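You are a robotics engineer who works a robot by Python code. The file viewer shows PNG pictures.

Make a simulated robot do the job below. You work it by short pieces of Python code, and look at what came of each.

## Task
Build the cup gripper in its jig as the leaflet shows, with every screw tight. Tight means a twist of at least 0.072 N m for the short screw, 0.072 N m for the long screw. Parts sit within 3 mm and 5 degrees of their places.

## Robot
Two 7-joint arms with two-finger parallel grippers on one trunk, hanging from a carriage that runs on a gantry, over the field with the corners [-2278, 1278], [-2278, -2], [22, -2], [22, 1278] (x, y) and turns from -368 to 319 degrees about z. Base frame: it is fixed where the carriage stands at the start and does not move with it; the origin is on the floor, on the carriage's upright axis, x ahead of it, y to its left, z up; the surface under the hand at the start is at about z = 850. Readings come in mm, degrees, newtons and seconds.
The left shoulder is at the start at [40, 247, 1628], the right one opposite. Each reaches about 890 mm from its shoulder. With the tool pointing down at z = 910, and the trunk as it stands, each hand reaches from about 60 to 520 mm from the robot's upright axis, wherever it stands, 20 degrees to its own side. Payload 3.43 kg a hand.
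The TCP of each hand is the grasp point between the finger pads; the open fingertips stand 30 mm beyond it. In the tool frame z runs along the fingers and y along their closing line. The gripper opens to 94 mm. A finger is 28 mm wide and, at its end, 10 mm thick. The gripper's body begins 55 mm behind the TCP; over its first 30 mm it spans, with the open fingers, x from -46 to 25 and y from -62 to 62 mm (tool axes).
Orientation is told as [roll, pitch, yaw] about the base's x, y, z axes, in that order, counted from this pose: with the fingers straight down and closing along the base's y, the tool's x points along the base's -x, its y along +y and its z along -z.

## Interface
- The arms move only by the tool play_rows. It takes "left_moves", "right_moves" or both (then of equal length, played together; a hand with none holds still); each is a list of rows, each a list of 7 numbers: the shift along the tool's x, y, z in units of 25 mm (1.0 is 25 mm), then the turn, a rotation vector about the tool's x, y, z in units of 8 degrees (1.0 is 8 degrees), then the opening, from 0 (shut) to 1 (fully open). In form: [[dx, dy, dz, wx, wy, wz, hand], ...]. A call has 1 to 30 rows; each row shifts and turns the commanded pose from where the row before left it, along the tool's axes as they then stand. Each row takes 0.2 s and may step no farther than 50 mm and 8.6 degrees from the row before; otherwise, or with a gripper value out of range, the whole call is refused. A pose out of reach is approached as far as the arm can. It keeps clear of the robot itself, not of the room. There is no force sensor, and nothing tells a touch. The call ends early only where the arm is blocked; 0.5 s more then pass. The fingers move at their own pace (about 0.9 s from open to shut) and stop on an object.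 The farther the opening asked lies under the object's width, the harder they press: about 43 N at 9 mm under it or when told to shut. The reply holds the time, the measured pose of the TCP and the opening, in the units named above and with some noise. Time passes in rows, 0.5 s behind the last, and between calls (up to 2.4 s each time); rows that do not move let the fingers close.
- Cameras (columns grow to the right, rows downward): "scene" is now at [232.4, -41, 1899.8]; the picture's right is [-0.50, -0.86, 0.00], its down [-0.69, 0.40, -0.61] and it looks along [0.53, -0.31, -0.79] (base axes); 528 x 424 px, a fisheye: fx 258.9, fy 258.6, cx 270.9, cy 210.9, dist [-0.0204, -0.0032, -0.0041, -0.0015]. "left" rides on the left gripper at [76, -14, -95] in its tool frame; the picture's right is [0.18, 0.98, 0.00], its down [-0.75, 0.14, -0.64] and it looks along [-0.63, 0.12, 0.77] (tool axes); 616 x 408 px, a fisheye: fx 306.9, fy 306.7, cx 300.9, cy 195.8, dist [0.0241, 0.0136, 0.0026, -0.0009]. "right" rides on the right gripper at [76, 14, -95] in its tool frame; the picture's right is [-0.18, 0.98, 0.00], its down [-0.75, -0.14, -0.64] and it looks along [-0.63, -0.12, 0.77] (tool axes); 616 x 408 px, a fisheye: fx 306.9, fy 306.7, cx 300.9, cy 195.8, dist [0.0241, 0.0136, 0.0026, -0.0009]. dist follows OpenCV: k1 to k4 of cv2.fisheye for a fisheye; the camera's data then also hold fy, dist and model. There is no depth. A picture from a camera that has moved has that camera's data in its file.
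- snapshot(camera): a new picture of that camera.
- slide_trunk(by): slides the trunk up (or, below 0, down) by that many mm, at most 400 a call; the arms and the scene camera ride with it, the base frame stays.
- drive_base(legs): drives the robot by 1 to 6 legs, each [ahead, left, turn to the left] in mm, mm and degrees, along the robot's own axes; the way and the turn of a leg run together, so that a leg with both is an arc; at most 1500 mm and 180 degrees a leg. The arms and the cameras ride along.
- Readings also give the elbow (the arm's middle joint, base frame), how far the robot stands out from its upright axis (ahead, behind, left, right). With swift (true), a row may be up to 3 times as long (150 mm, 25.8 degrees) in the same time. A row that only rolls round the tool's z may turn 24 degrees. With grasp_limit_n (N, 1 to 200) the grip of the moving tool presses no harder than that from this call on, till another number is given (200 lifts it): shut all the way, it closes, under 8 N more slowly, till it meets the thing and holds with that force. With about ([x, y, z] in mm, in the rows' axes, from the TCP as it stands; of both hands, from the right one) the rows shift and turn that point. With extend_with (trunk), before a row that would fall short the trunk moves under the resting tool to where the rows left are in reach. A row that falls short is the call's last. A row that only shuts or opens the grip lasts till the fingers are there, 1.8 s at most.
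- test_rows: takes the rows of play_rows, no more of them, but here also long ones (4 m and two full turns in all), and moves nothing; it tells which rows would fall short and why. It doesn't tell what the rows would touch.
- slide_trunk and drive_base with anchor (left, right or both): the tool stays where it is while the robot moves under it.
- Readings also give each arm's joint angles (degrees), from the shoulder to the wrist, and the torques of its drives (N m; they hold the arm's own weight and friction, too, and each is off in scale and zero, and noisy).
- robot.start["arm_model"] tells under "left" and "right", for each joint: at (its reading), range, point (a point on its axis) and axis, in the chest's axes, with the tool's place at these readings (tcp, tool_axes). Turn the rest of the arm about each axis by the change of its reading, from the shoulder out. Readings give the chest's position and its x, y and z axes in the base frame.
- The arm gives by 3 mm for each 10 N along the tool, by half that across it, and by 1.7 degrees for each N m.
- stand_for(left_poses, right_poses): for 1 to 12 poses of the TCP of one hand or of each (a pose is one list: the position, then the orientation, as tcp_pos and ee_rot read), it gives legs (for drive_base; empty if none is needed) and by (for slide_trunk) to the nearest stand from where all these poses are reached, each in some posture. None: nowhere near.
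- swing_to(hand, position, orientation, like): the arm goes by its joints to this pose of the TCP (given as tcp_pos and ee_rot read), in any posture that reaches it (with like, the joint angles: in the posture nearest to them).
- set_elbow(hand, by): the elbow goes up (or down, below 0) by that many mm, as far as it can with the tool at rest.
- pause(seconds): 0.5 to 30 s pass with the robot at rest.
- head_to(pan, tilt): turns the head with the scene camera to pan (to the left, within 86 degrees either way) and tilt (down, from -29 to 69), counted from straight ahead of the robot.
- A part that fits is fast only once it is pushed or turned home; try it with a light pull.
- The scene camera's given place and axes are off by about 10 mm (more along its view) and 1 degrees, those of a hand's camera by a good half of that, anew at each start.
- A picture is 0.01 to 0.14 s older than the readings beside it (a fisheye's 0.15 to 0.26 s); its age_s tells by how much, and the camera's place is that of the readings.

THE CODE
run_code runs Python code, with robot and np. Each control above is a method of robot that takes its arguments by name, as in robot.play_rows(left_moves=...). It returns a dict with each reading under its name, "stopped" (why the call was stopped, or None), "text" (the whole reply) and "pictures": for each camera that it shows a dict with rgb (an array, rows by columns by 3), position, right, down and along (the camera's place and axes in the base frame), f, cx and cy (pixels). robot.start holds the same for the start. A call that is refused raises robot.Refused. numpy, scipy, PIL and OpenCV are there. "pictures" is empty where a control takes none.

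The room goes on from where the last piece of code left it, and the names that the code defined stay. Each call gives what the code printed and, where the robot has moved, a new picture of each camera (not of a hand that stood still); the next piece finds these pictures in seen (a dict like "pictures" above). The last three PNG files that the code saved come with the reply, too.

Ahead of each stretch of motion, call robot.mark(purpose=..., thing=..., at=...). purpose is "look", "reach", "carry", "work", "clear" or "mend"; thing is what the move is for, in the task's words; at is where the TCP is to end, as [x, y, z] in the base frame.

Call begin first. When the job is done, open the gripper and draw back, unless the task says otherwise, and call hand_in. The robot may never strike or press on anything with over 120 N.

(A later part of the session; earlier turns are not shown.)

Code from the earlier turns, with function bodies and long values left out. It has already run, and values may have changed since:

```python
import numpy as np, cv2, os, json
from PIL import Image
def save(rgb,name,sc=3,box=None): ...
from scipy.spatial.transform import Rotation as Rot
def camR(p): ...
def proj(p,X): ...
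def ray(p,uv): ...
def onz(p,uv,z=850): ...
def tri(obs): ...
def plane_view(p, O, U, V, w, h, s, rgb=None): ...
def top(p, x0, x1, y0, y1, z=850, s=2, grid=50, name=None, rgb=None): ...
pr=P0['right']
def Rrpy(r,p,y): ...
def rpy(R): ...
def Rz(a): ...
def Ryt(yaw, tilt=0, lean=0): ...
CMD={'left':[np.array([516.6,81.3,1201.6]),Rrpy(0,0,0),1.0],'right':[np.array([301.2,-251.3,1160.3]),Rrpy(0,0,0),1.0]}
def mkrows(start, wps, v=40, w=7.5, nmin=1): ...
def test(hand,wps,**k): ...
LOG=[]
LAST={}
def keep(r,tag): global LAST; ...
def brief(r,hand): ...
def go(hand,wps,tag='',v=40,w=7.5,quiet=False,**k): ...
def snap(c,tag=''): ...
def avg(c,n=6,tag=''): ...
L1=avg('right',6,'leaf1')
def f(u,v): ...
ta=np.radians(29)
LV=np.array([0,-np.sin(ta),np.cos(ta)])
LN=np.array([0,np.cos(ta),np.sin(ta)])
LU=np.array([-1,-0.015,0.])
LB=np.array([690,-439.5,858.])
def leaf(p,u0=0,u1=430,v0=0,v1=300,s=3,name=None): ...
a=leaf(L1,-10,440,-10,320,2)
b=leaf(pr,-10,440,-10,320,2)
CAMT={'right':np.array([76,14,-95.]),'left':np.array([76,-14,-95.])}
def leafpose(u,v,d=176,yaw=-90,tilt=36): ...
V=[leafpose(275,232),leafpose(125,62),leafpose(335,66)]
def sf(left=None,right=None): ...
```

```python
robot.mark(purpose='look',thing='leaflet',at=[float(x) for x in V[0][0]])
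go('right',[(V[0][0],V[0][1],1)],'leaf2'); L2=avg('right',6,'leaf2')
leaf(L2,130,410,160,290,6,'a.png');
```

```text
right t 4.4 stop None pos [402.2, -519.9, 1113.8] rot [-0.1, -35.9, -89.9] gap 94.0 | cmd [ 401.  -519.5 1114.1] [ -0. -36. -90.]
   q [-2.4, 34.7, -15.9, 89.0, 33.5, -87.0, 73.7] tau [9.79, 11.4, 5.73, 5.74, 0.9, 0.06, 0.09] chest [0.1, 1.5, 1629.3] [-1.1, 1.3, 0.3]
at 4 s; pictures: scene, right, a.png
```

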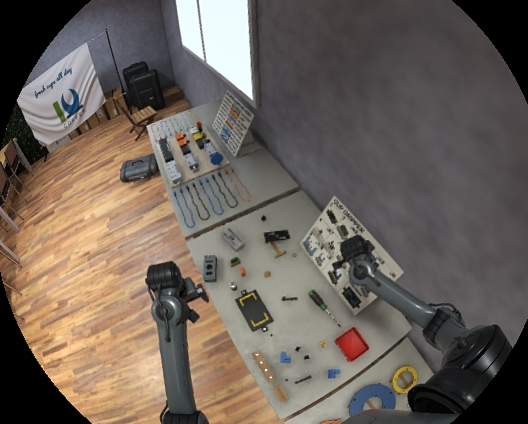

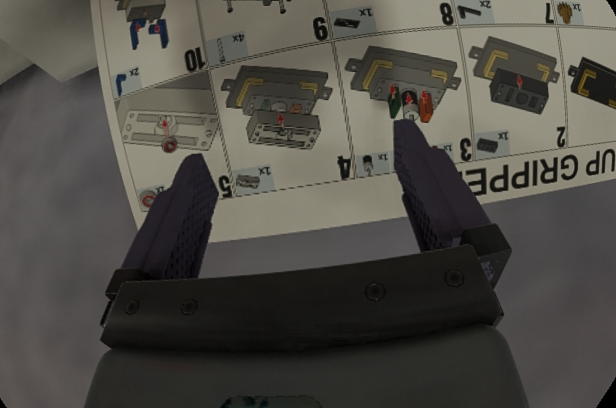

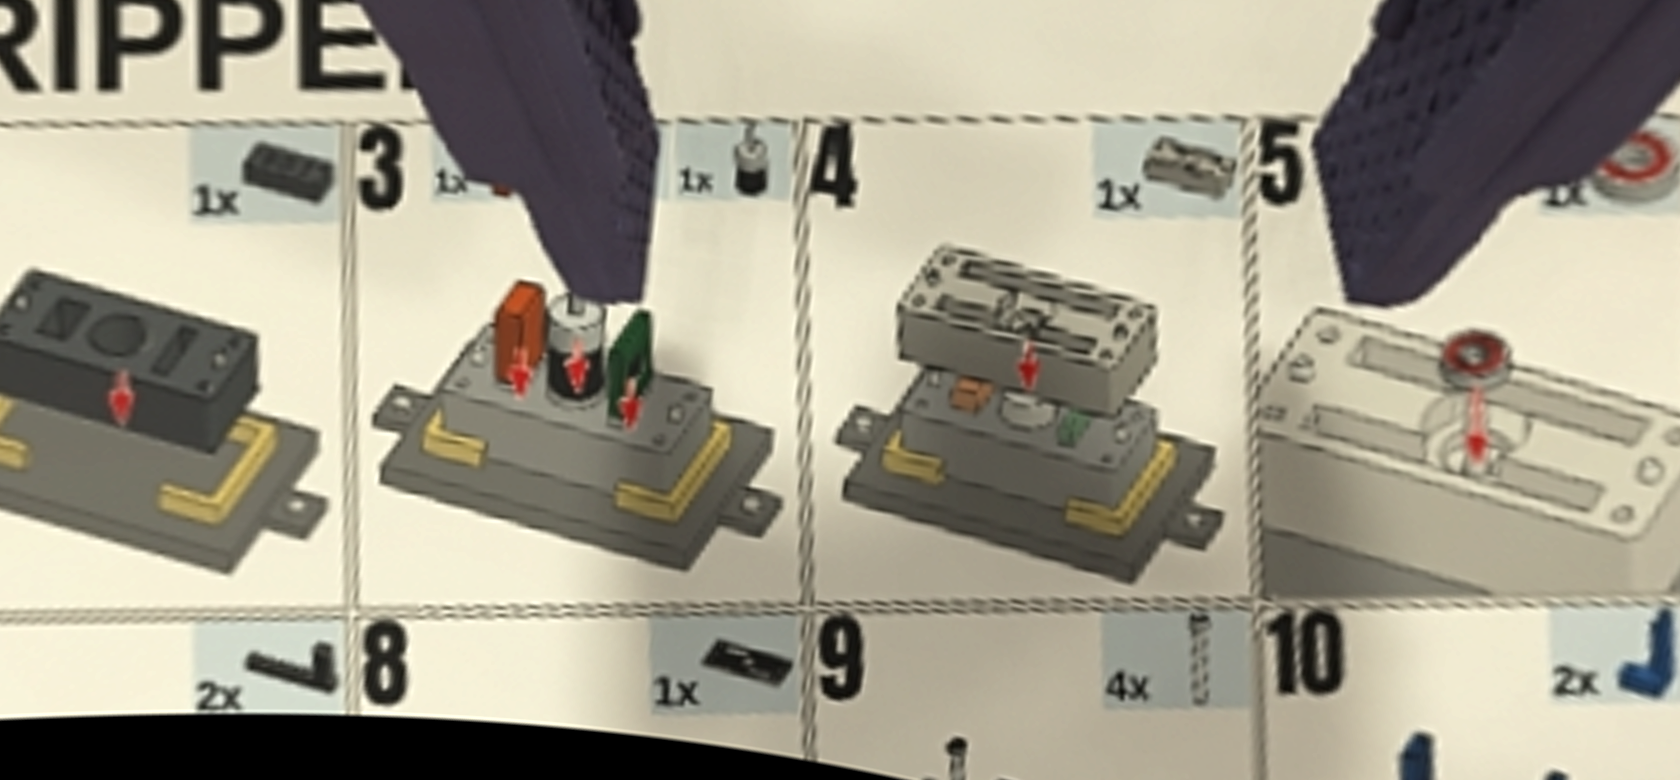

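```python
robot.mark(purpose='look',thing='leaflet',at=[float(x) for x in V[1][0]])
r=robot.slide_trunk(by=-150,anchor='right'); keep(r,'trunk'); brief(r,'right'); brief(r,'left')
CMD['left'][0]=np.array(r['left_tcp_pos']); 
go('right',[(V[1][0],V[1][1],1)],'leaf3'); L3=avg('right',6,'leaf3')
leaf(L3,0,280,0,190,6,'a.png');
```

```text
right t 7.3 stop None pos [401.2, -519.7, 1113.6] rot [-0.2, -36.0, -89.9] gap 94.0 | cmd [ 401.  -519.5 1114.1] [ -0. -36. -90.]
   q [-3.1, 46.2, -10.1, 109.9, 31.9, -108.3, 71.8] tau [10.23, 11.94, 7.19, 5.16, 0.54, 0.27, 0.09] chest [0.4, 1.4, 1477.9] [-1.1, 1.3, 0.3]
left t 7.3 stop None pos [515.3, 81.3, 1052.4] rot [0.0, 0.0, 0.0] gap 93.9 | cmd [ 516.6   81.3 1201.6] [0. 0. 0.]
   q [20.1, -5.5, -20.8, 85.3, 7.9, -106.1, 13.8] tau [16.19, -4.47, -1.17, 8.38, 0.11, 0.1, -0.06] chest [0.4, 1.4, 1477.9] [-1.1, 1.3, 0.3]
right t 9.0 stop None pos [551.6, -434.2, 965.4] rot [-0.3, -36.2, -90.0] gap 94.0 | cmd [ 551.  -434.8  965.4] [ -0. -36. -90.]
   q [27.2, 23.2, -32.4, 60.7, 24.2, -87.4, 84.7] tau [18.63, 5.77, 5.2, 6.54, 0.75, 0.09, 0.0] chest [0.1, 1.1, 1477.9] [-1.1, 1.2, 0.3]
at 9 s; pictures: scene, right, left, a.png
```

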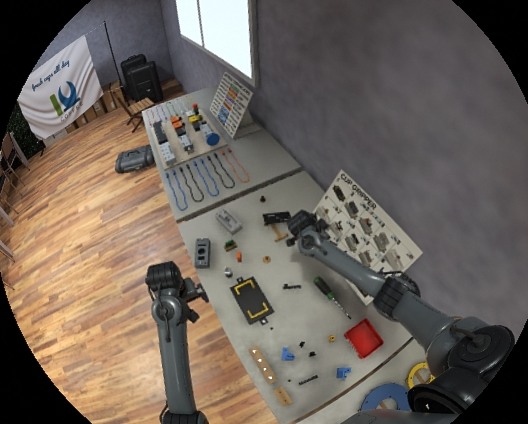

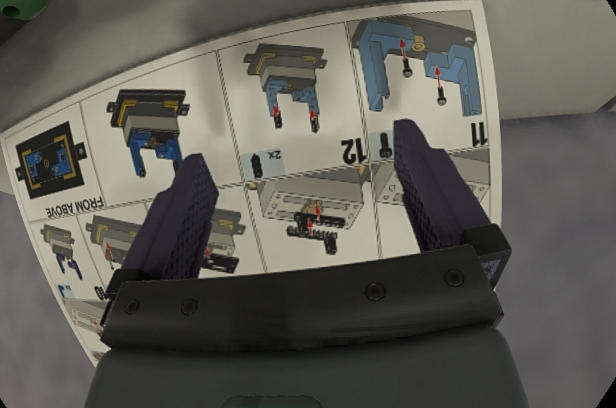

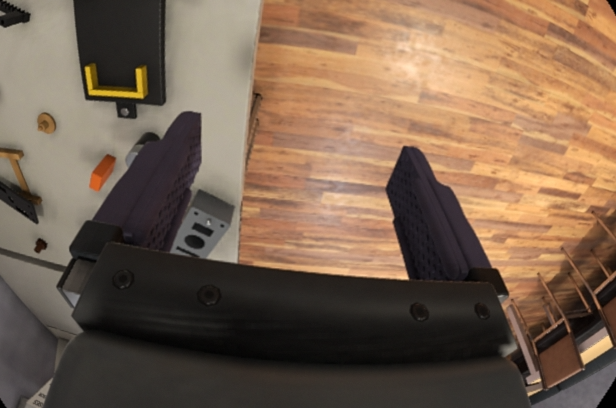

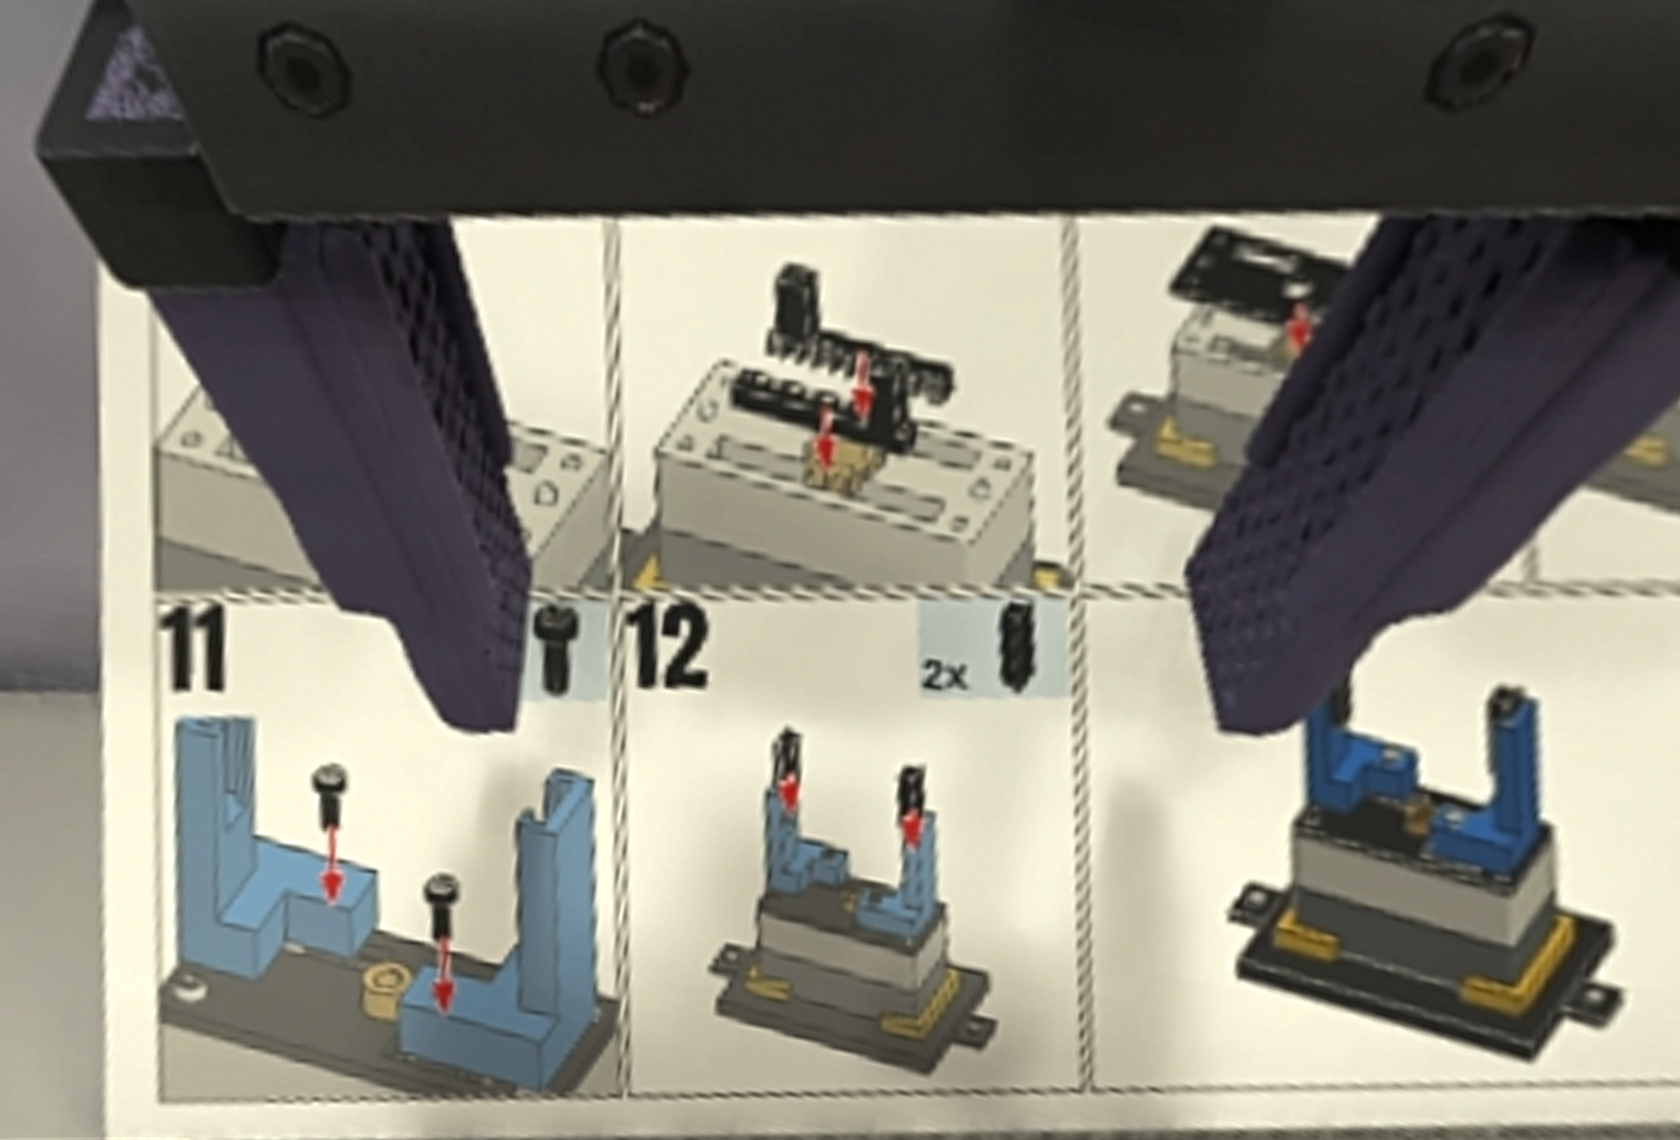

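```python
t,R,tip=leafpose(322,60,d=174); print(t,tip)
robot.mark(purpose='look',thing='leaflet',at=[float(x) for x in t])
go('right',[(t,R,1)],'leaf4'); L4=avg('right',8,'leaf4')
leaf(L4,160,410,0,190,7,'a.png'); leaf(L4,275,395,5,85,14,'b.png');
```

```text
[ 354.         -438.55963871  962.64912106] 18.451469878272555
right t 10.4 stop None pos [353.8, -437.9, 962.7] rot [0.0, -35.9, -90.0] gap 94.0 | cmd [ 354.  -438.6  962.6] [ -0. -36. -90.]
   q [-4.1, 42.5, -33.8, 100.8, 38.6, -95.6, 88.2] tau [7.82, 9.21, 5.8, 5.54, 0.6, -0.12, 0.05] chest [0.5, 1.4, 1477.9] [-1.1, 1.3, 0.3]
at 10 s; pictures: scene, right, a.png, b.png
```

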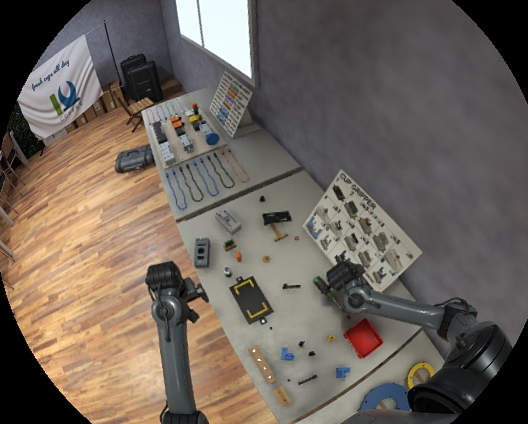

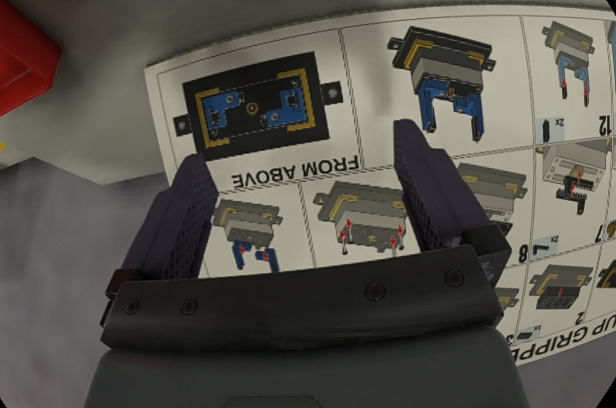

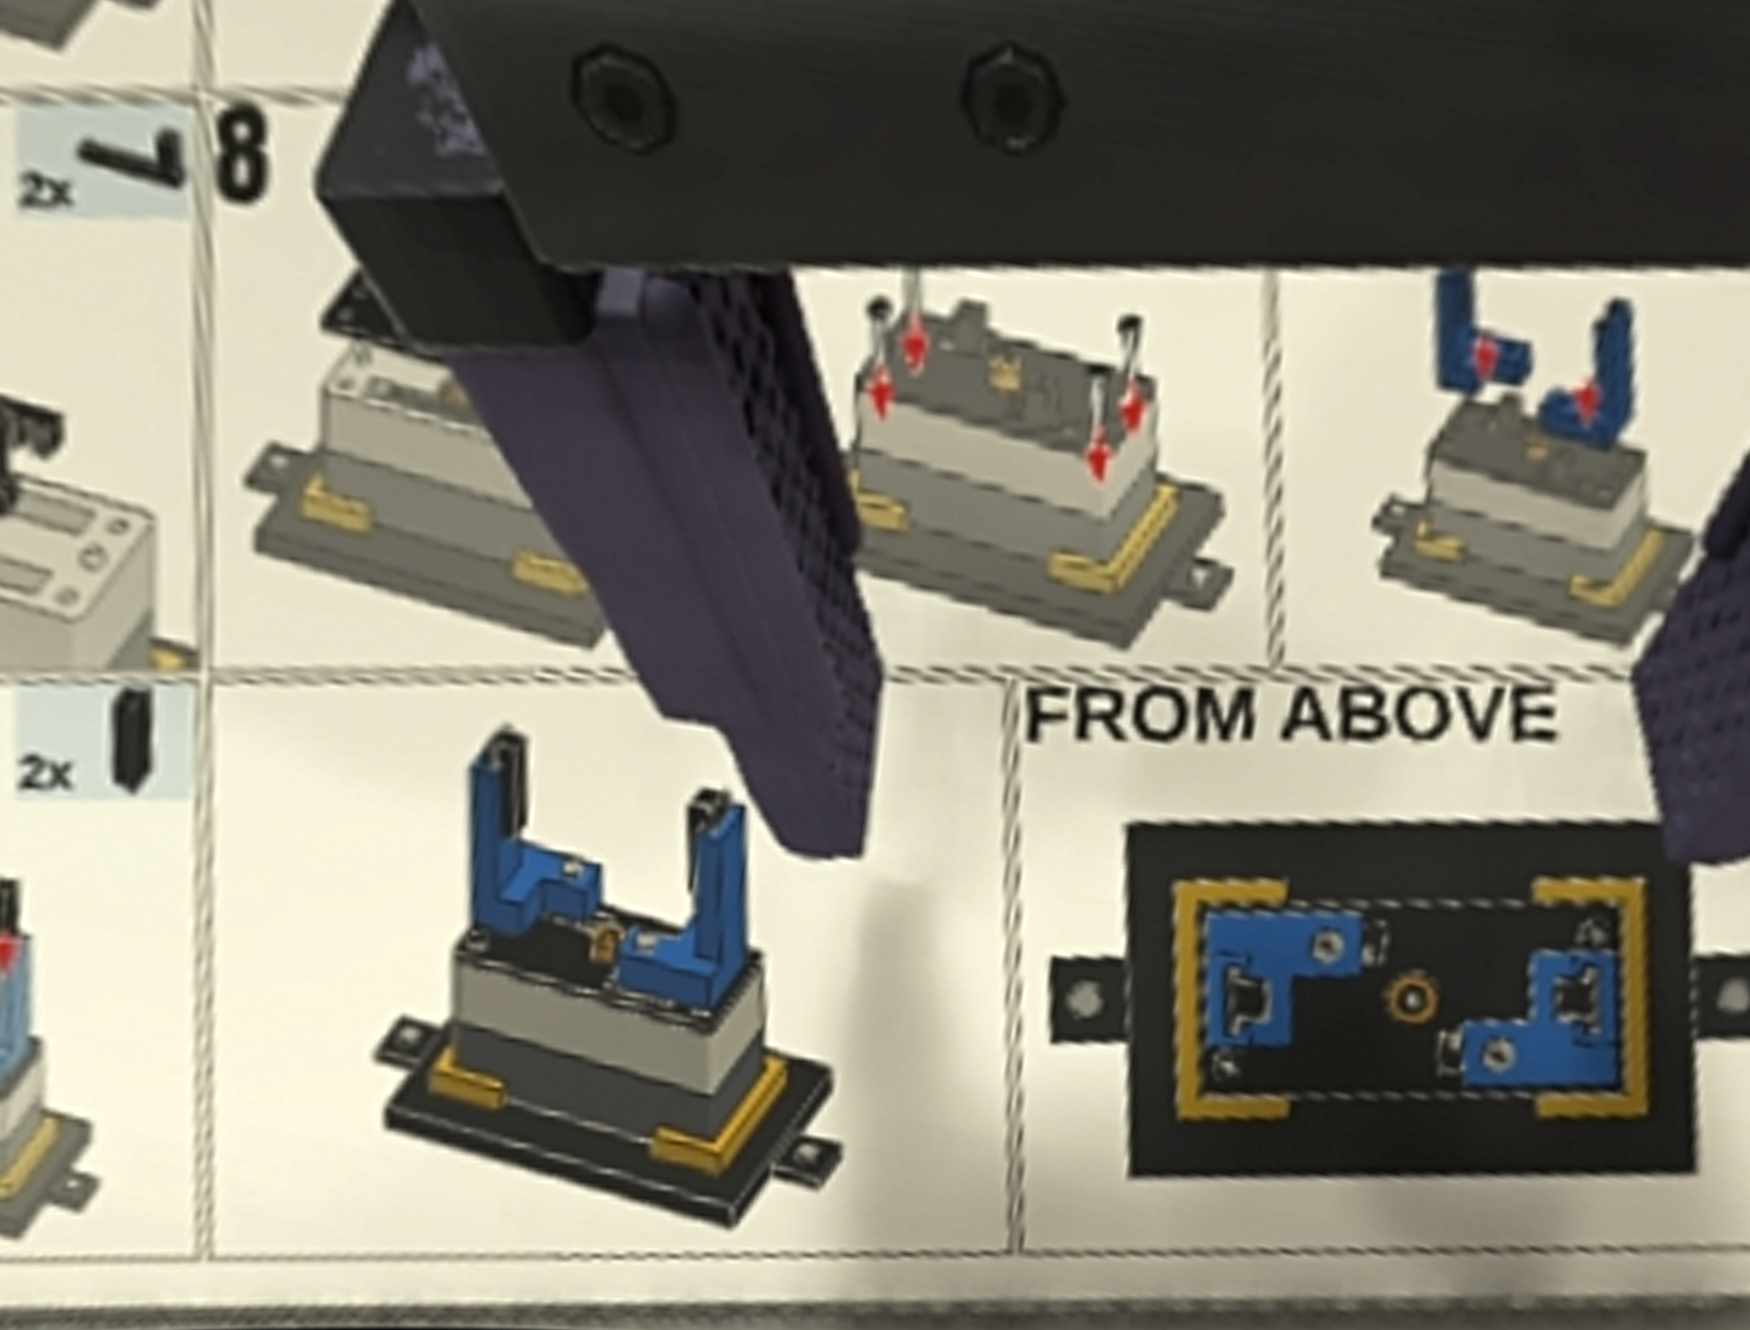

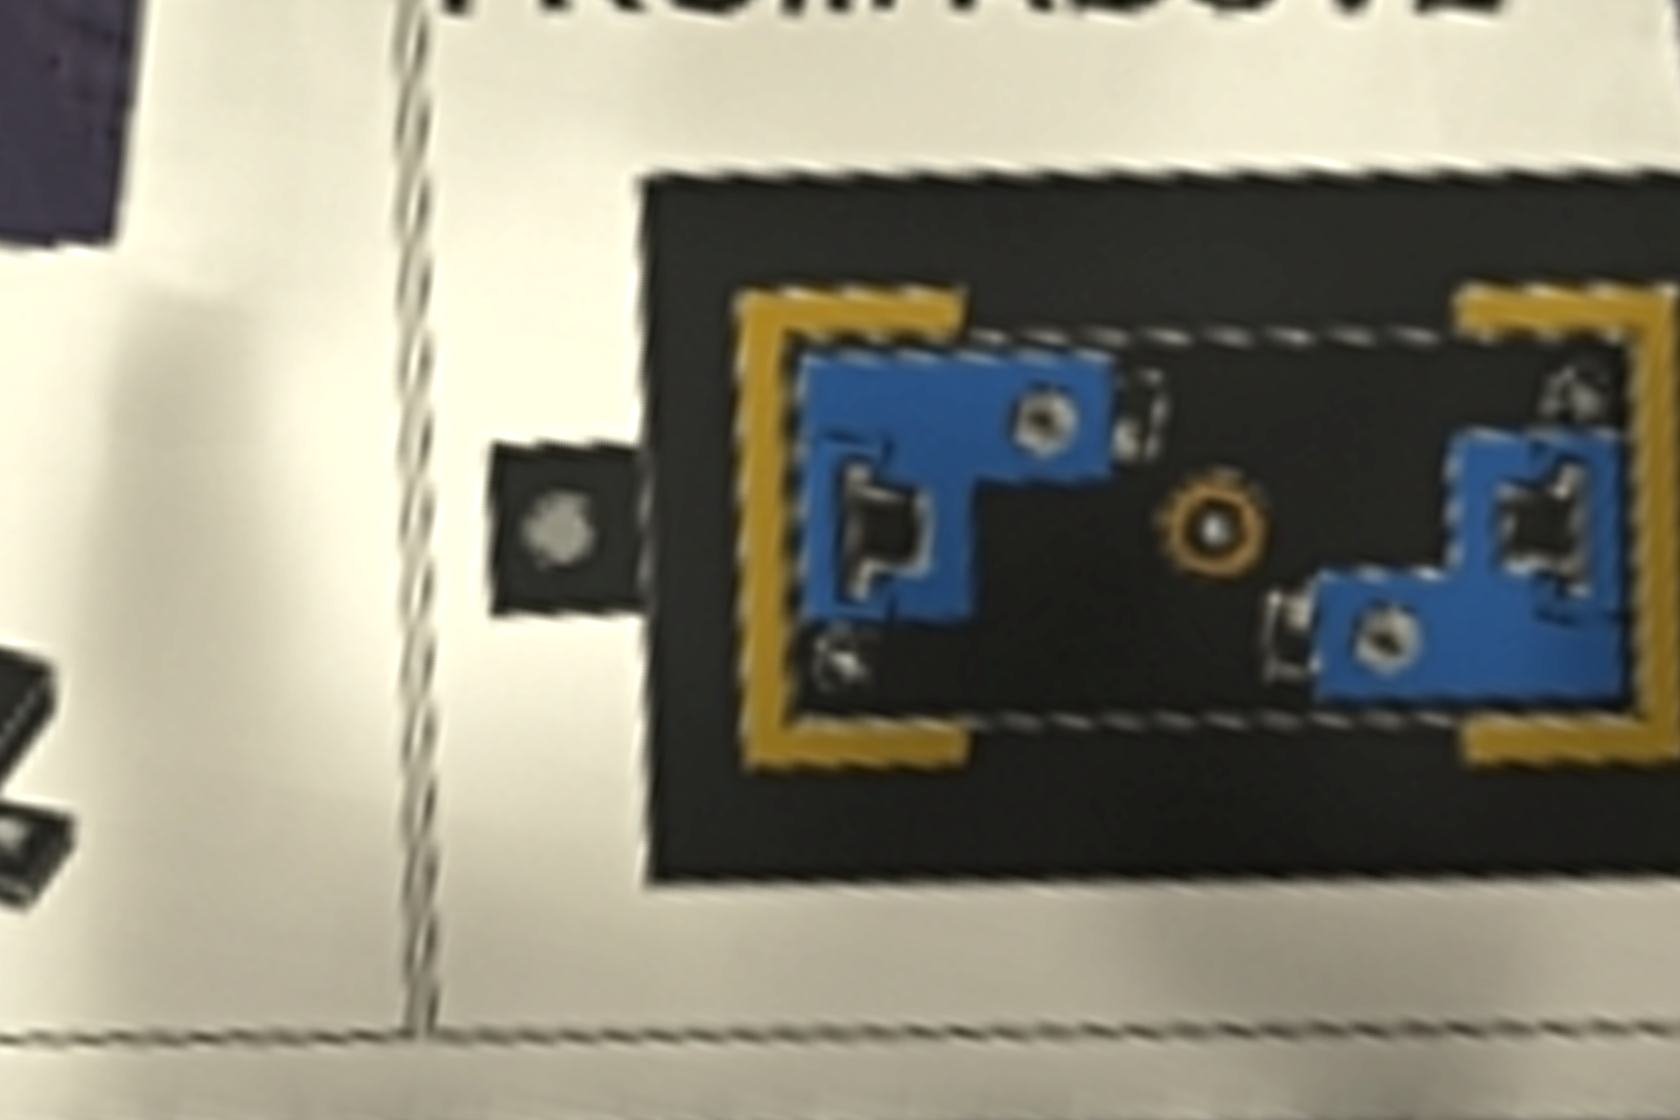

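```python
from scipy.optimize import least_squares
AM=robot.start['arm_model']
def rotm(ax,a):
    x,y,z=ax;c=np.cos(a);s_=np.sin(a);C=1-c
    return np.array([[c+x*x*C,x*y*C-z*s_,x*z*C+y*s_],[y*x*C+z*s_,c+y*y*C,y*z*C-x*s_],[z*x*C-y*s_,z*y*C+x*s_,c+z*z*C]])
AMn={h:dict(at=np.array(m['at']),rng=np.array(m['range']),pt=np.array(m['point']),ax=np.array(m['axis'])/np.linalg.norm(m['axis'],axis=1)[:,None],tcp=np.array(m['tcp']),R=Rot.from_matrix(np.array(m['tool_axes']).T).as_matrix()) for h,m in AM.items()}
def fk(h,q,full=False):
    m=AMn[h];R=np.eye(3);t=np.zeros(3);P=[];A=[]
    for i in range(7):
        P.append(R@m['pt'][i]+t);A.append(R@m['ax'][i])
        Ri=rotm(m['ax'][i],np.radians(q[i]-m['at'][i])); t=t+R@(m['pt'][i]-Ri@m['pt'][i]); R=R@Ri
    if full: return R@m['tcp']+t,R@m['R'],np.array(P),np.array(A)
    return R@m['tcp']+t,R@m['R']
def ik(h,p,R,stand,q0=None,tries=6,wmid=0.02):
    # stand=(x,y,heading,chest z)
    Rb=Rz(stand[2]);o=np.array([stand[0],stand[1],stand[3]]);pc=Rb.T@(np.array(p,float)-o);Rc=Rb.T@R
    m=AMn[h];lo,hi=m['rng'].T;mid=(lo+hi)/2;half=(hi-lo)/2;best=None;rs=np.random.RandomState(0)
    def res(q):
        a,b=fk(h,q);return np.r_[a-pc,Rot.from_matrix(b@Rc.T).as_rotvec(degrees=True)*3,wmid*30*((q-mid)/half)**5]
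    for k in range(tries):
        qi=np.array(q0 if q0 is not None else m['at'],float)
        if k>0: qi=qi+rs.randn(7)*np.array([20,20,30,20,20,20,90])
        s_=least_squares(res,np.clip(qi,lo+1,hi-1),bounds=(lo,hi),max_nfev=60)
        if best is None or s_.cost<best.cost: best=s_
        if best.cost<0.03: break
    q=best.x;P=fk(h,q,True)[2];el=Rb@P[3]+o
    return q,np.linalg.norm(best.fun[:6]),np.min(np.minimum(q-lo,hi-q)),el
for tag,c,p,r in LOG:
    if c=='right' and tag in('leaf2','leaf3','leaf4'):
        a,b=fk('right',r['right_joint angles']); print(a+r['chest position']-r['right_tcp_pos'],rpy(b).round(1))
T={'base':((760,-25,895),-23),'hous':((860,-180,895),15),'cover':((770,-370,882),65),'jig':((508,-104,905),0),'jighi':((508,-104,1010),0),'bear':((645,-388,882),-30),'pcb':((750,-135,905),0)}
for st in [(22,-2,-30,1330),(22,-2,-45,1330),(22,-2,-60,1330),(22,-2,-75,1330),(22,-2,-60,1280),(22,-2,-75,1280)]:
    print(st)
    for k,(p,y) in T.items():
        o=[]
        for yy in (y,y-180 if y>0 else y+180):
            q,e,mg,el=ik('left',p,Ryt(yy),st,tries=3); o.append('%5d e%5.1f m%3.0f q4 %3.0f q7 %4.0f elz %4.0f'%(yy,e,mg,q[3],q[6],el[2]))
        print('  %6s'%k,' | '.join(o))
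```

```text
[-0.88656696  1.00465765  1.34342028] [ -0.1 -35.9 -89.9]
[ 0.2730124  -0.07170399 -0.41488761] [ -0.2 -36.1 -89.9]
[ 0.6269934  -0.52544677 -0.46976039] [  0.1 -35.9 -90.1]
(22, -2, -30, 1330)
    base   -23 e  0.0 m 25 q4  44 q7   20 elz 1116 |   157 e  0.0 m 23 q4  25 q7 -129 elz 1173
    hous    15 e 78.7 m  8 q4  10 q7   44 elz 1217 |  -165 e 78.7 m  8 q4  10 q7 -136 elz 1217
   cover    65 e110.5 m  8 q4  10 q7  109 elz 1212 |  -115 e110.5 m  8 q4  10 q7  -71 elz 1212
     jig     0 e  0.0 m  5 q4  99 q7   36 elz 1003 |   180 e  0.0 m  5 q4 100 q7 -135 elz 1002
   jighi     0 e 32.1 m  0 q4 113 q7   42 elz 1005 |   180 e 32.1 m  0 q4 113 q7 -138 elz 1005
    bear   -30 e 59.7 m  4 q4  10 q7   21 elz 1210 |   150 e 59.7 m  4 q4  10 q7 -159 elz 1210
     pcb     0 e  0.0 m 21 q4  23 q7   36 elz 1179 |   180 e  0.0 m 17 q4  19 q7 -135 elz 1190
(22, -2, -45, 1330)
    base   -23 e  0.0 m 15 q4  69 q7   -9 elz 1055 |   157 e  0.0 m 16 q4  58 q7  127 elz 1079
    hous    15 e 36.2 m  8 q4  10 q7   42 elz 1215 |  -165 e 36.2 m  8 q4  10 q7 -138 elz 1215
   cover    65 e 64.2 m  8 q4  10 q7  108 elz 1210 |  -115 e 64.2 m  8 q4  10 q7  -72 elz 1210
     jig     0 e  0.0 m  3 q4 112 q7   37 elz  992 |   180 e  0.0 m  3 q4 112 q7 -137 elz  991
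   jighi     0 e 37.7 m  0 q4 126 q7   41 elz  991 |   180 e 37.7 m  0 q4 126 q7 -139 elz  991
    bear   -30 e 15.9 m  8 q4  10 q7   22 elz 1207 |   150 e 15.9 m  8 q4  10 q7 -158 elz 1207
     pcb     0 e  0.0 m 20 q4  50 q7  -13 elz 1104 |   180 e  0.0 m 23 q4  45 q7 -100 elz 1119
(22, -2, -60, 1330)
    base   -23 e  0.0 m 11 q4  81 q7  -11 elz 1029 |   157 e  0.0 m  9 q4  76 q7  135 elz 1041
    hous    15 e  1.5 m  8 q4  10 q7   39 elz 1211 |  -165 e  1.5 m  8 q4  10 q7 -141 elz 1211
   cover    65 e 22.5 m  8 q4  10 q7  107 elz 1207 |  -115 e 22.5 m  8 q4  10 q7  -73 elz 1207
     jig     0 e  0.0 m  3 q4 122 q7   32 elz  992 |   180 e  0.0 m  3 q4 122 q7 -143 elz  991
   jighi     0 e 37.7 m  0 q4 137 q7   37 elz  991 |   180 e 37.7 m  0 q4 137 q7 -143 elz  991
    bear   -30 e  0.0 m 30 q4  38 q7   59 elz 1129 |   150 e  0.0 m 27 q4  29 q7 -109 elz 1156
     pcb     0 e  0.0 m 12 q4  76 q7   23 elz 1043 |   180 e  0.0 m 11 q4  71 q7 -125 elz 1054
(22, -2, -75, 1330)
    base   -23 e  0.0 m  9 q4  87 q7  -18 elz 1018 |   157 e  0.0 m  8 q4  84 q7  136 elz 1026
    hous    15 e  0.0 m 29 q4  37 q7   -0 elz 1137 |  -165 e  0.0 m 31 q4  33 q7 -106 elz 1147
   cover    65 e  0.0 m 26 q4  28 q7   77 elz 1156 |  -115 e  0.0 m 31 q4  34 q7  -66 elz 1139
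     jig     0 e  0.0 m  4 q4 129 q7   19 elz 1005 |   180 e  0.0 m  5 q4 129 q7 -156 elz 1000
   jighi     0 e 34.2 m  0 q4 144 q7   28 elz  999 |   180 e 34.2 m  0 q4 144 q7 -152 elz  999
    bear   -30 e  0.0 m 17 q4  64 q7  -14 elz 1061 |   150 e  0.0 m 18 q4  59 q7 -116 elz 1072
     pcb     0 e  0.0 m  9 q4  85 q7   18 elz 1024 |   180 e  0.0 m  7 q4  83 q7 -136 elz 1032
(22, -2, -60, 1280)
    base   -23 e  0.0 m  4 q4  87 q7  -11 elz  985 |   157 e  0.0 m  2 q4  84 q7  146 elz  994
    hous    15 e  0.0 m 27 q4  29 q7   21 elz 1130 |  -165 e  0.0 m 22 q4  24 q7 -115 elz 1146
   cover    65 e 11.0 m  8 q4  10 q7  107 elz 1180 |  -115 e 11.1 m  8 q4  10 q7  -73 elz 1180
     jig     0 e 13.4 m  0 q4 129 q7   37 elz  941 |   180 e 13.4 m  0 q4 129 q7 -143 elz  941
   jighi     0 e 60.0 m  0 q4 143 q7   37 elz  941 |   180 e 60.0 m  0 q4 143 q7 -143 elz  941
    bear   -30 e  0.0 m 19 q4  46 q7  -19 elz 1076 |   150 e  0.0 m 23 q4  37 q7 -105 elz 1101
     pcb     0 e  0.0 m  5 q4  81 q7   24 elz  999 |   180 e  0.0 m  4 q4  79 q7 -137 elz 1005
(22, -2, -75, 1280)
    base   -23 e  0.0 m  2 q4  93 q7  -18 elz  973 |   157 e  0.0 m  1 q4  91 q7  146 elz  979
    hous    15 e  0.0 m 19 q4  44 q7   -4 elz 1087 |  -165 e  0.0 m 20 q4  41 q7 -103 elz 1095
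   cover    65 e  0.0 m 28 q4  31 q7   60 elz 1119 |  -115 e  0.0 m 22 q4  43 q7  -98 elz 1086
     jig     0 e 10.2 m  0 q4 136 q7   28 elz  948 |   180 e 10.2 m  0 q4 136 q7 -152 elz  948
   jighi     0 e 65.7 m  0 q4 144 q7   28 elz  945 |   180 e 65.7 m  0 q4 144 q7 -152 elz  945
    bear   -30 e  0.0 m  9 q4  75 q7   17 elz 1005 |   150 e  0.0 m  8 q4  70 q7 -132 elz 1016
     pcb     0 e  0.0 m  2 q4  90 q7   18 elz  980 |   180 e  0.0 m  0 q4  89 q7 -145 elz  986
at 10 s; pictures: none, as the robot has not moved
```

```python
robot.mark(purpose='clear',thing='leaflet',at=[250,-270,1140])
go('right',[((250,-270,1140),Ryt(-20,15),1)],'park'); R1=avg('right',6,'park')
robot.mark(purpose='look',thing='room beside the table',at=[250,-270,1140])
r=robot.head_to(pan=-80,tilt=60); keep(r,'head'); S2=avg('scene',3,'head')
print(S2['position'])
top(S2,-700,700,-750,150,s=1,grid=100,name='a.png');
```

```text
right t 12.5 stop None pos [272.9, -308.2, 1097.6] rot [-2.4, -19.6, -34.9] gap 94.0 | cmd [ 250. -270. 1140.] [  0. -15. -20.]
   q [-26.2, 47.7, -24.6, 144.0, 41.8, -97.6, 41.4] tau [2.2, 7.45, 4.65, 7.25, 0.33, 0.12, 0.08] chest [0.3, 1.2, 1477.6] [-1.0, 1.2, 0.3]
[ 173.   -72.  1739.3]
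at 14 s; pictures: scene, right, a.png
```

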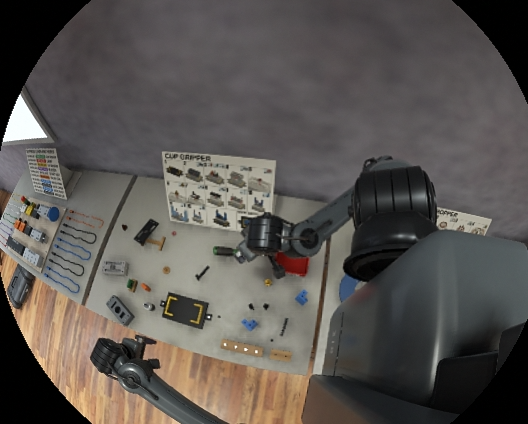

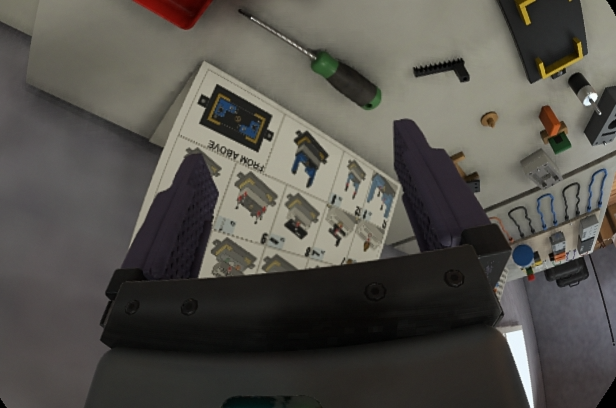

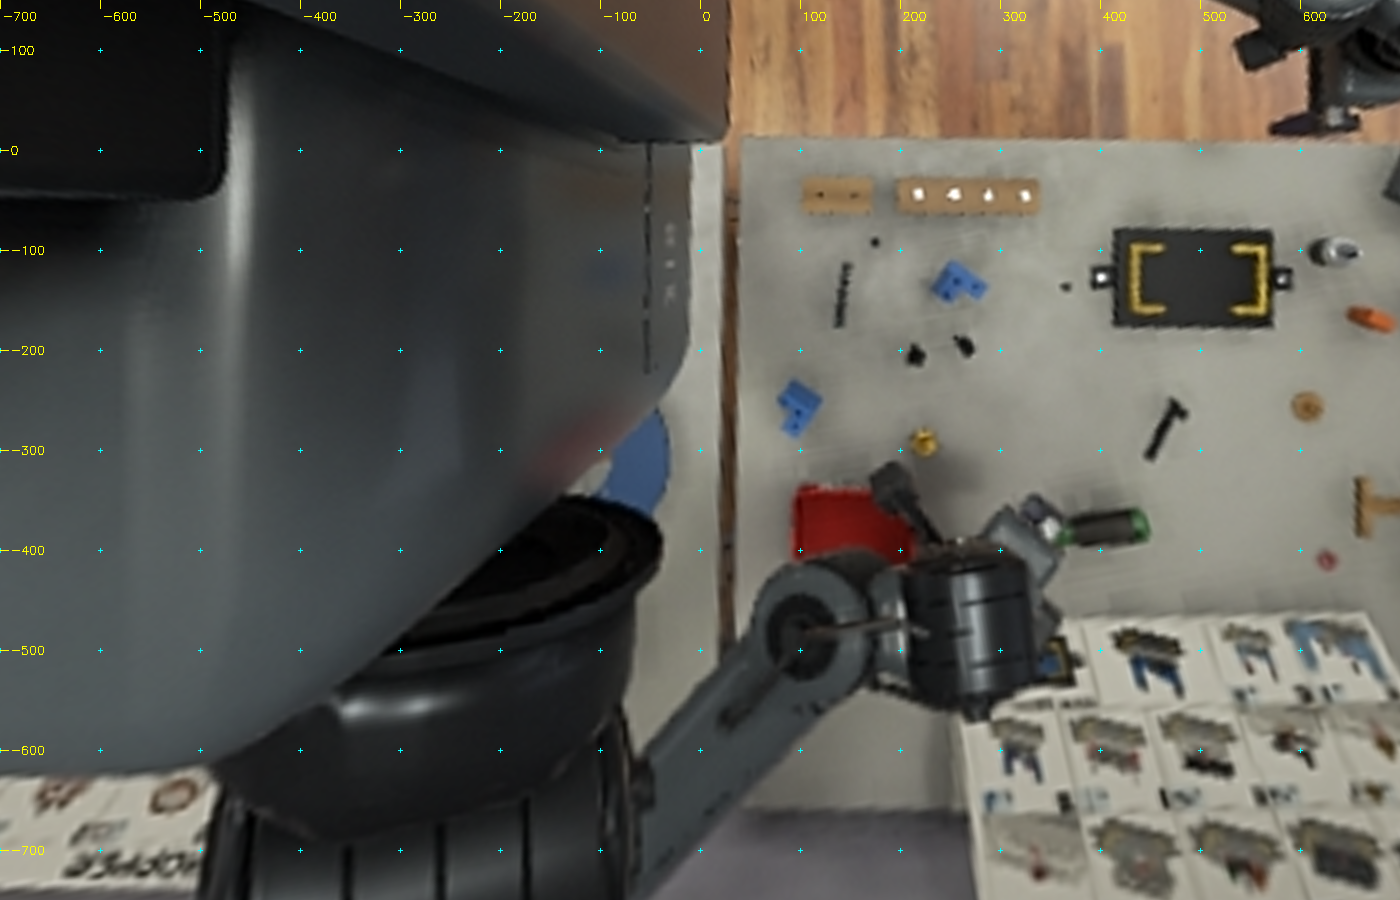

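```python
print(LAST['text'])
def sync(hand,r=None,g=None):
    r=r or LAST
    CMD[hand]=[np.array(r[hand+'_tcp_pos'],float),Rrpy(*r[hand+'_ee_rot']),CMD[hand][2] if g is None else g]
sync('right')
def go(hand,wps,tag='',v=40,w=7.5,quiet=False,check=True,**k):
    rows,e=mkrows(CMD[hand],wps,v=v,w=w)
    for i in range(0,len(rows),30):
        if check and 'extend_with' not in k:
            t=robot.test_rows(**{hand+'_moves':rows[i:i+30]})['text']
            if 'every row is in reach' not in t: 
                if i>0: sync(hand)
                raise RuntimeError(t)
        r=robot.play_rows(**{hand+'_moves':rows[i:i+30]},**k); keep(r,tag)
        if r['stopped']: print('STOPPED',r['text']); break
    CMD[hand]=e
    d=np.array(r[hand+'_tcp_pos'])-e[0]
    if np.linalg.norm(d)>3: print('!! off by',d.round(1),r['text'].split('\n')[0],r['text'].split('\n')[-1])
    if not quiet: brief(r,hand)
    return r
for p,R in [((340,-220,1180),Ryt(0,35)),((360,-230,1180),Ryt(-10,35)),((370,-250,1170),Ryt(-20,30))]:
    q,e,mg,el=ik('right',p,R,(0,0,0,1478),q0=LAST['right_joint angles']); print(q.round(0),round(e,1),el.round(0))
    test('right',[(p,R,1)])
```

```text
time_s: 14.0
left_tcp_pos: [516.4, 82.2, 1052.4]
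left_ee_rot: [0.0, 0.0, 0.0]
left_finger_gap: 93.9
left_joint angles: [20.0, -5.5, -20.8, 85.3, 7.9, -106.1, 13.8]
left_joint torques: [16.25, -5.21, -0.62, 9.23, 0.19, 0.06, -0.07]
left_elbow: [181.8, 201.6, 1170.0]
right_tcp_pos: [273.2, -308.3, 1097.5]
right_ee_rot: [-2.5, -19.7, -34.9]
right_finger_gap: 94.0
right_joint angles: [-26.2, 47.7, -24.5, 143.9, 41.7, -97.6, 41.5]
right_joint torques: [1.65, 7.88, 4.09, 7.2, 0.37, 0.2, 0.03]
right_elbow: [-37.4, -485.0, 1251.0]
trunk travel left (down, up): [-631.0, 150.0]
robot x, y, heading: [-1.1, 1.3, 0.3]
stands out: [563.0, 122.0, 309.0, 567.0]
chest position: [0.3, 1.4, 1477.6]
chest axes: [[1.0, 0.0, 0.0], [0.0, 1.0, 0.0], [0.0, 0.0, 1.0]]
head pan, tilt: [-79.9, 60.0]
[ 40.  54. -90. 144.  84. -98.   6.] 27.5 [ 181. -504. 1306.]
6 right hand would fall short: row 1, 2, 3, 4, 5 (row 1: joint 4 at its end (1 is at the shoulder); short by 19.0 mm and 5.0 degrees; the last pose is in reach with the trunk moved by 50.0 mm; with extend_with the robot looks for a place from which the rows are in reach)
[  63.   55. -115.  144.   84. -100.   28.] 10.1 [ 228. -506. 1366.]
5 right hand would fall short: row 1, 2, 3 (row 1: joint 4 at its end (1 is at the shoulder); short by 16.0 mm and 3.0 degrees; the last pose is in reach with the trunk moved by 50.0 mm; with extend_with the robot looks for a place from which the rows are in reach)
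[   8.   50.  -47.  143.   45. -103.   35.] 0.0 [  92. -493. 1250.]
4 every row is in reach
at 14 s; pictures: scene
```

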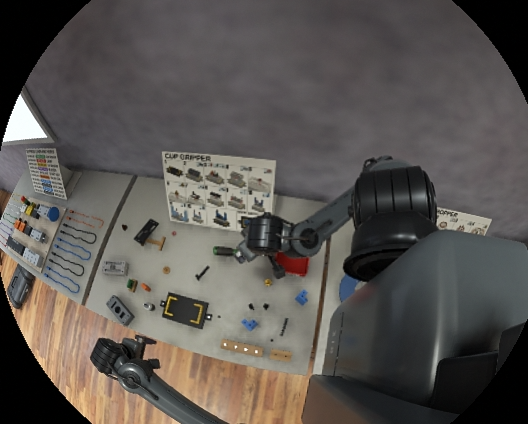

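```python
robot.mark(purpose='clear',thing='leaflet',at=[400,-215,1175])
go('right',[((400,-215,1175),Ryt(-10,33),1)],'park'); R2=avg('right',4,'park')
robot.mark(purpose='reach',thing='base',at=[516,82,1052])
r=robot.drive_base(legs=[[21,0,0],[0,0,-83]],anchor='left'); keep(r,'drive'); print(r['text'])
r=robot.head_to(pan=60,tilt=60); keep(r,'head')
sync('left');sync('right')
```

```text
right t 15.5 stop None pos [400.0, -216.2, 1176.2] rot [0.1, -32.9, -10.2] gap 94.0 | cmd [ 400. -215. 1175.] [  0. -33. -10.]
   q [2.2, 37.7, -35.4, 139.7, 30.7, -98.5, 27.1] tau [7.81, 5.73, 5.24, 7.24, 0.37, 0.56, 0.0] chest [0.2, 1.3, 1477.9] [-1.1, 1.3, 0.3]
time_s: 16.8
left_tcp_pos: [516.4, 82.5, 1052.7]
left_ee_rot: [0.0, 0.0, -0.2]
left_finger_gap: 93.9
left_joint angles: [16.8, -4.2, -22.0, 90.2, 8.1, -107.5, 14.5]
left_joint torques: [14.84, -4.63, -0.52, 8.92, 0.16, 0.02, -0.11]
left_elbow: [185.1, 209.4, 1165.5]
right_tcp_pos: [421.0, -217.0, 1175.7]
right_ee_rot: [0.3, -33.1, -10.5]
right_finger_gap: 94.0
right_joint angles: [2.0, 37.7, -35.4, 139.7, 30.9, -98.4, 27.1]
right_joint torques: [7.69, 5.64, 5.13, 6.55, 0.3, 0.54, 0.01]
right_elbow: [93.1, -437.0, 1202.4]
trunk travel left (down, up): [-631.0, 150.0]
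robot x, y, heading: [20.7, 1.6, -0.3]
stands out: [542.0, 94.0, 308.0, 520.0]
chest position: [21.9, 0.3, 1478.1]
chest axes: [[1.0, -0.0029, 0.0001], [0.0029, 1.0, 0.0], [-0.0001, 0.0, 1.0]]
head pan, tilt: [-79.9, 60.0]
cut short: leg 2
at 19 s; pictures: scene, right
```

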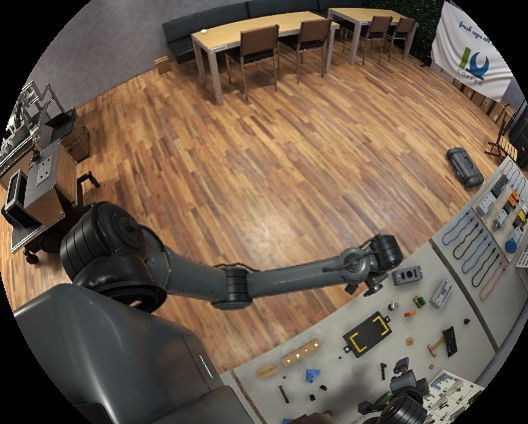

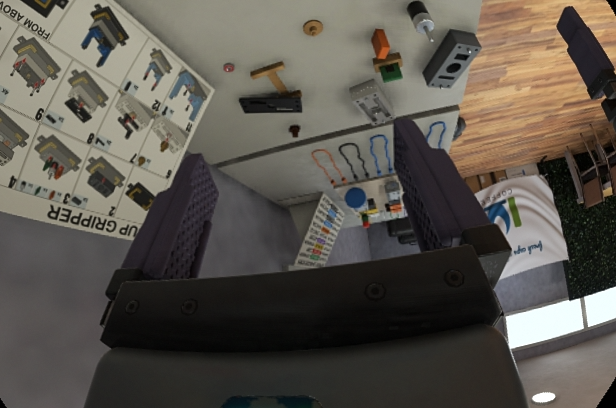

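```python
R3=avg('right',4,'park2')
r=robot.drive_base(legs=[[0,0,-83]],anchor='left'); keep(r,'drive'); print(r['text']); print([k for k in r.keys()])
```

```text
time_s: 20.4
left_tcp_pos: [516.2, 81.9, 1052.4]
left_ee_rot: [-0.1, 0.1, 0.1]
left_finger_gap: 93.9
left_joint angles: [15.7, -3.2, -20.8, 91.9, 8.6, -107.9, 14.7]
left_joint torques: [15.32, -4.19, -0.7, 8.6, 0.22, 0.09, 0.03]
left_elbow: [187.3, 210.2, 1163.0]
right_tcp_pos: [412.1, -230.7, 1175.1]
right_ee_rot: [0.3, -32.9, -12.3]
right_finger_gap: 94.0
right_joint angles: [2.0, 37.7, -35.4, 139.7, 30.9, -98.4, 27.1]
right_joint torques: [8.49, 5.69, 4.79, 6.48, 0.24, 0.44, 0.1]
right_elbow: [77.6, -435.7, 1198.5]
trunk travel left (down, up): [-631.0, 150.0]
robot x, y, heading: [20.2, 0.2, -2.4]
stands out: [538.0, 94.0, 307.0, 520.0]
chest position: [21.9, 0.3, 1478.1]
chest axes: [[0.9994, -0.0358, 0.0], [0.0358, 0.9994, 0.0001], [-0.0001, -0.0001, 1.0]]
head pan, tilt: [60.0, 60.0]
cut short: leg 1
['stopped', 'text', 'time_s', 'left_tcp_pos', 'left_ee_rot', 'left_finger_gap', 'left_joint angles', 'left_joint torques', 'left_elbow', 'right_tcp_pos', 'right_ee_rot', 'right_finger_gap', 'right_joint angles', 'right_joint torques', 'right_elbow', 'trunk travel left (down, up)', 'robot x, y, heading', 'stands out', 'chest position', 'chest axes', 'head pan, tilt', 'cut short', 'pictures']
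at 20 s; pictures: scene, right
```

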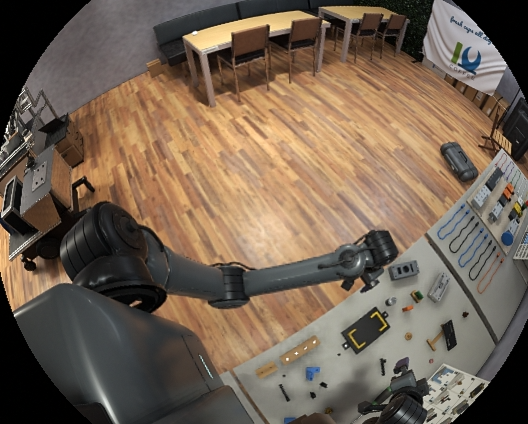

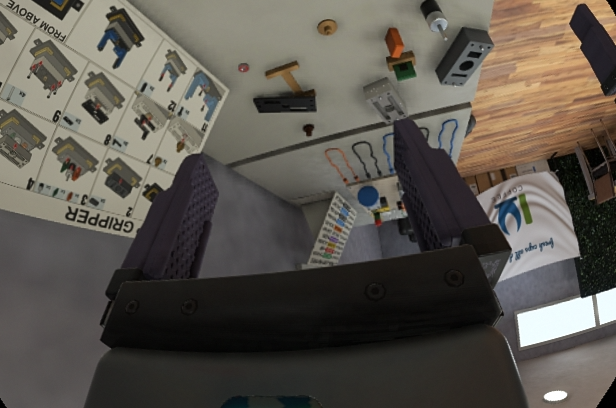

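```python
print(r['cut short'])
q=LAST['left_joint angles']
for hd in (-2,-10,-20,-40,-60,-83):
    q,e,mg,el=ik('left',(516,82,1052),Ryt(0),(22,0,hd,1478),q0=q,tries=1); print(hd,q.round(0),round(e,1),el.round(0))
```

```text
leg 1
-2 [  16.   -2.  -23.   92.   13. -108.   12.] 0.0 [ 191.  216. 1161.]
-10 [  10.    1.  -14.  100.   10. -110.   15.] 0.0 [ 193.  216. 1150.]
-20 [   3.    3.   -3.  108.    8. -111.   16.] 0.0 [ 194.  214. 1142.]
-40 [ -12.    1.   19.  122.   14. -112.    9.] 0.0 [ 191.  203. 1141.]
-60 [ -25.   -4.   38.  130.   35. -111.  -10.] 0.0 [ 192.  190. 1159.]
-83 [ -26.  -16.   69.  128.   55. -114.  -38.] 0.0 [ 190.  120. 1174.]
at 20 s; pictures: none, as the robot has not moved
```

```python
sync('left');sync('right')
def stand(r=None):
    r=r or LAST; a=r['chest axes'][0]; c=r['chest position']
    return (c[0],c[1],float(np.degrees(np.arctan2(a[1],a[0]))),c[2])
def before_turn(p,R,turn):
    st=stand();o=np.array([st[0],st[1],0]);M=Rz(-turn)
    return o+M@(np.array(p,float)-o),M@R
turn=-83-stand()[2]
p,R=before_turn((700,-40,1035),Ryt(-20),turn); print(p,rpy(R))
q,e,mg,el=ik('left',p,R,stand(),q0=LAST['left_joint angles']); print(q.round(0),e,el)
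p0=CMD['left'][0]; mid=np.array([440,430,1040.])
test('left',[(mid,Ryt(30),1),(p,R,1)])
```

```text
[ 168.37882739  663.6156512  1035.        ] [ 0.          0.         60.94845684]
[   1.    8.   78.  100.    2. -107.  -17.] 0.0027806566776605967 [  86.05196642  319.45102167 1146.50529725]
18 left hand would fall short: row 6, 7, 8, 9, 10, 11, 12, 13, 14, 15, 16, 17, 18 (row 6: the arm would meet the robot's body; short by 30.0 mm and 2.0 degrees; another posture of the arm reaches the last pose; with extend_with the robot looks for a place from which the rows are in reach)
at 20 s; pictures: scene
```

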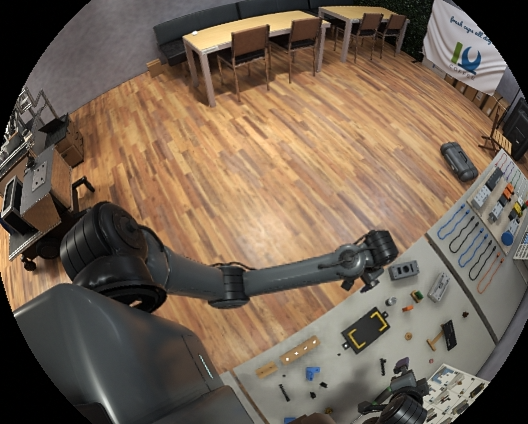

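```python
robot.mark(purpose='reach',thing='base',at=[516,82,1052])
r=robot.set_elbow(hand='left',by=50); keep(r,'elbow'); brief(r,'left'); print(r['left_elbow'])
if r['left_joint angles'][1]>10:
    r=robot.drive_base(legs=[[0,0,-80]],anchor='left'); keep(r,'drive'); print(r['text'])
sync('left');sync('right')
```

```text
left t 20.8 stop None pos [515.8, 81.7, 1051.3] rot [-0.1, 0.1, 0.0] gap 93.9 | cmd [ 516.2   81.9 1052.4] [-0.1  0.1  0.1]
   q [15.7, -3.2, -20.8, 91.9, 8.6, -107.9, 14.7] tau [15.01, -4.31, -0.93, 8.75, 0.17, 0.08, -0.07] chest [21.9, 0.3, 1478.1] [20.2, 0.2, -2.3]
[187.3, 210.2, 1163.0]
at 21 s; pictures: scene
```

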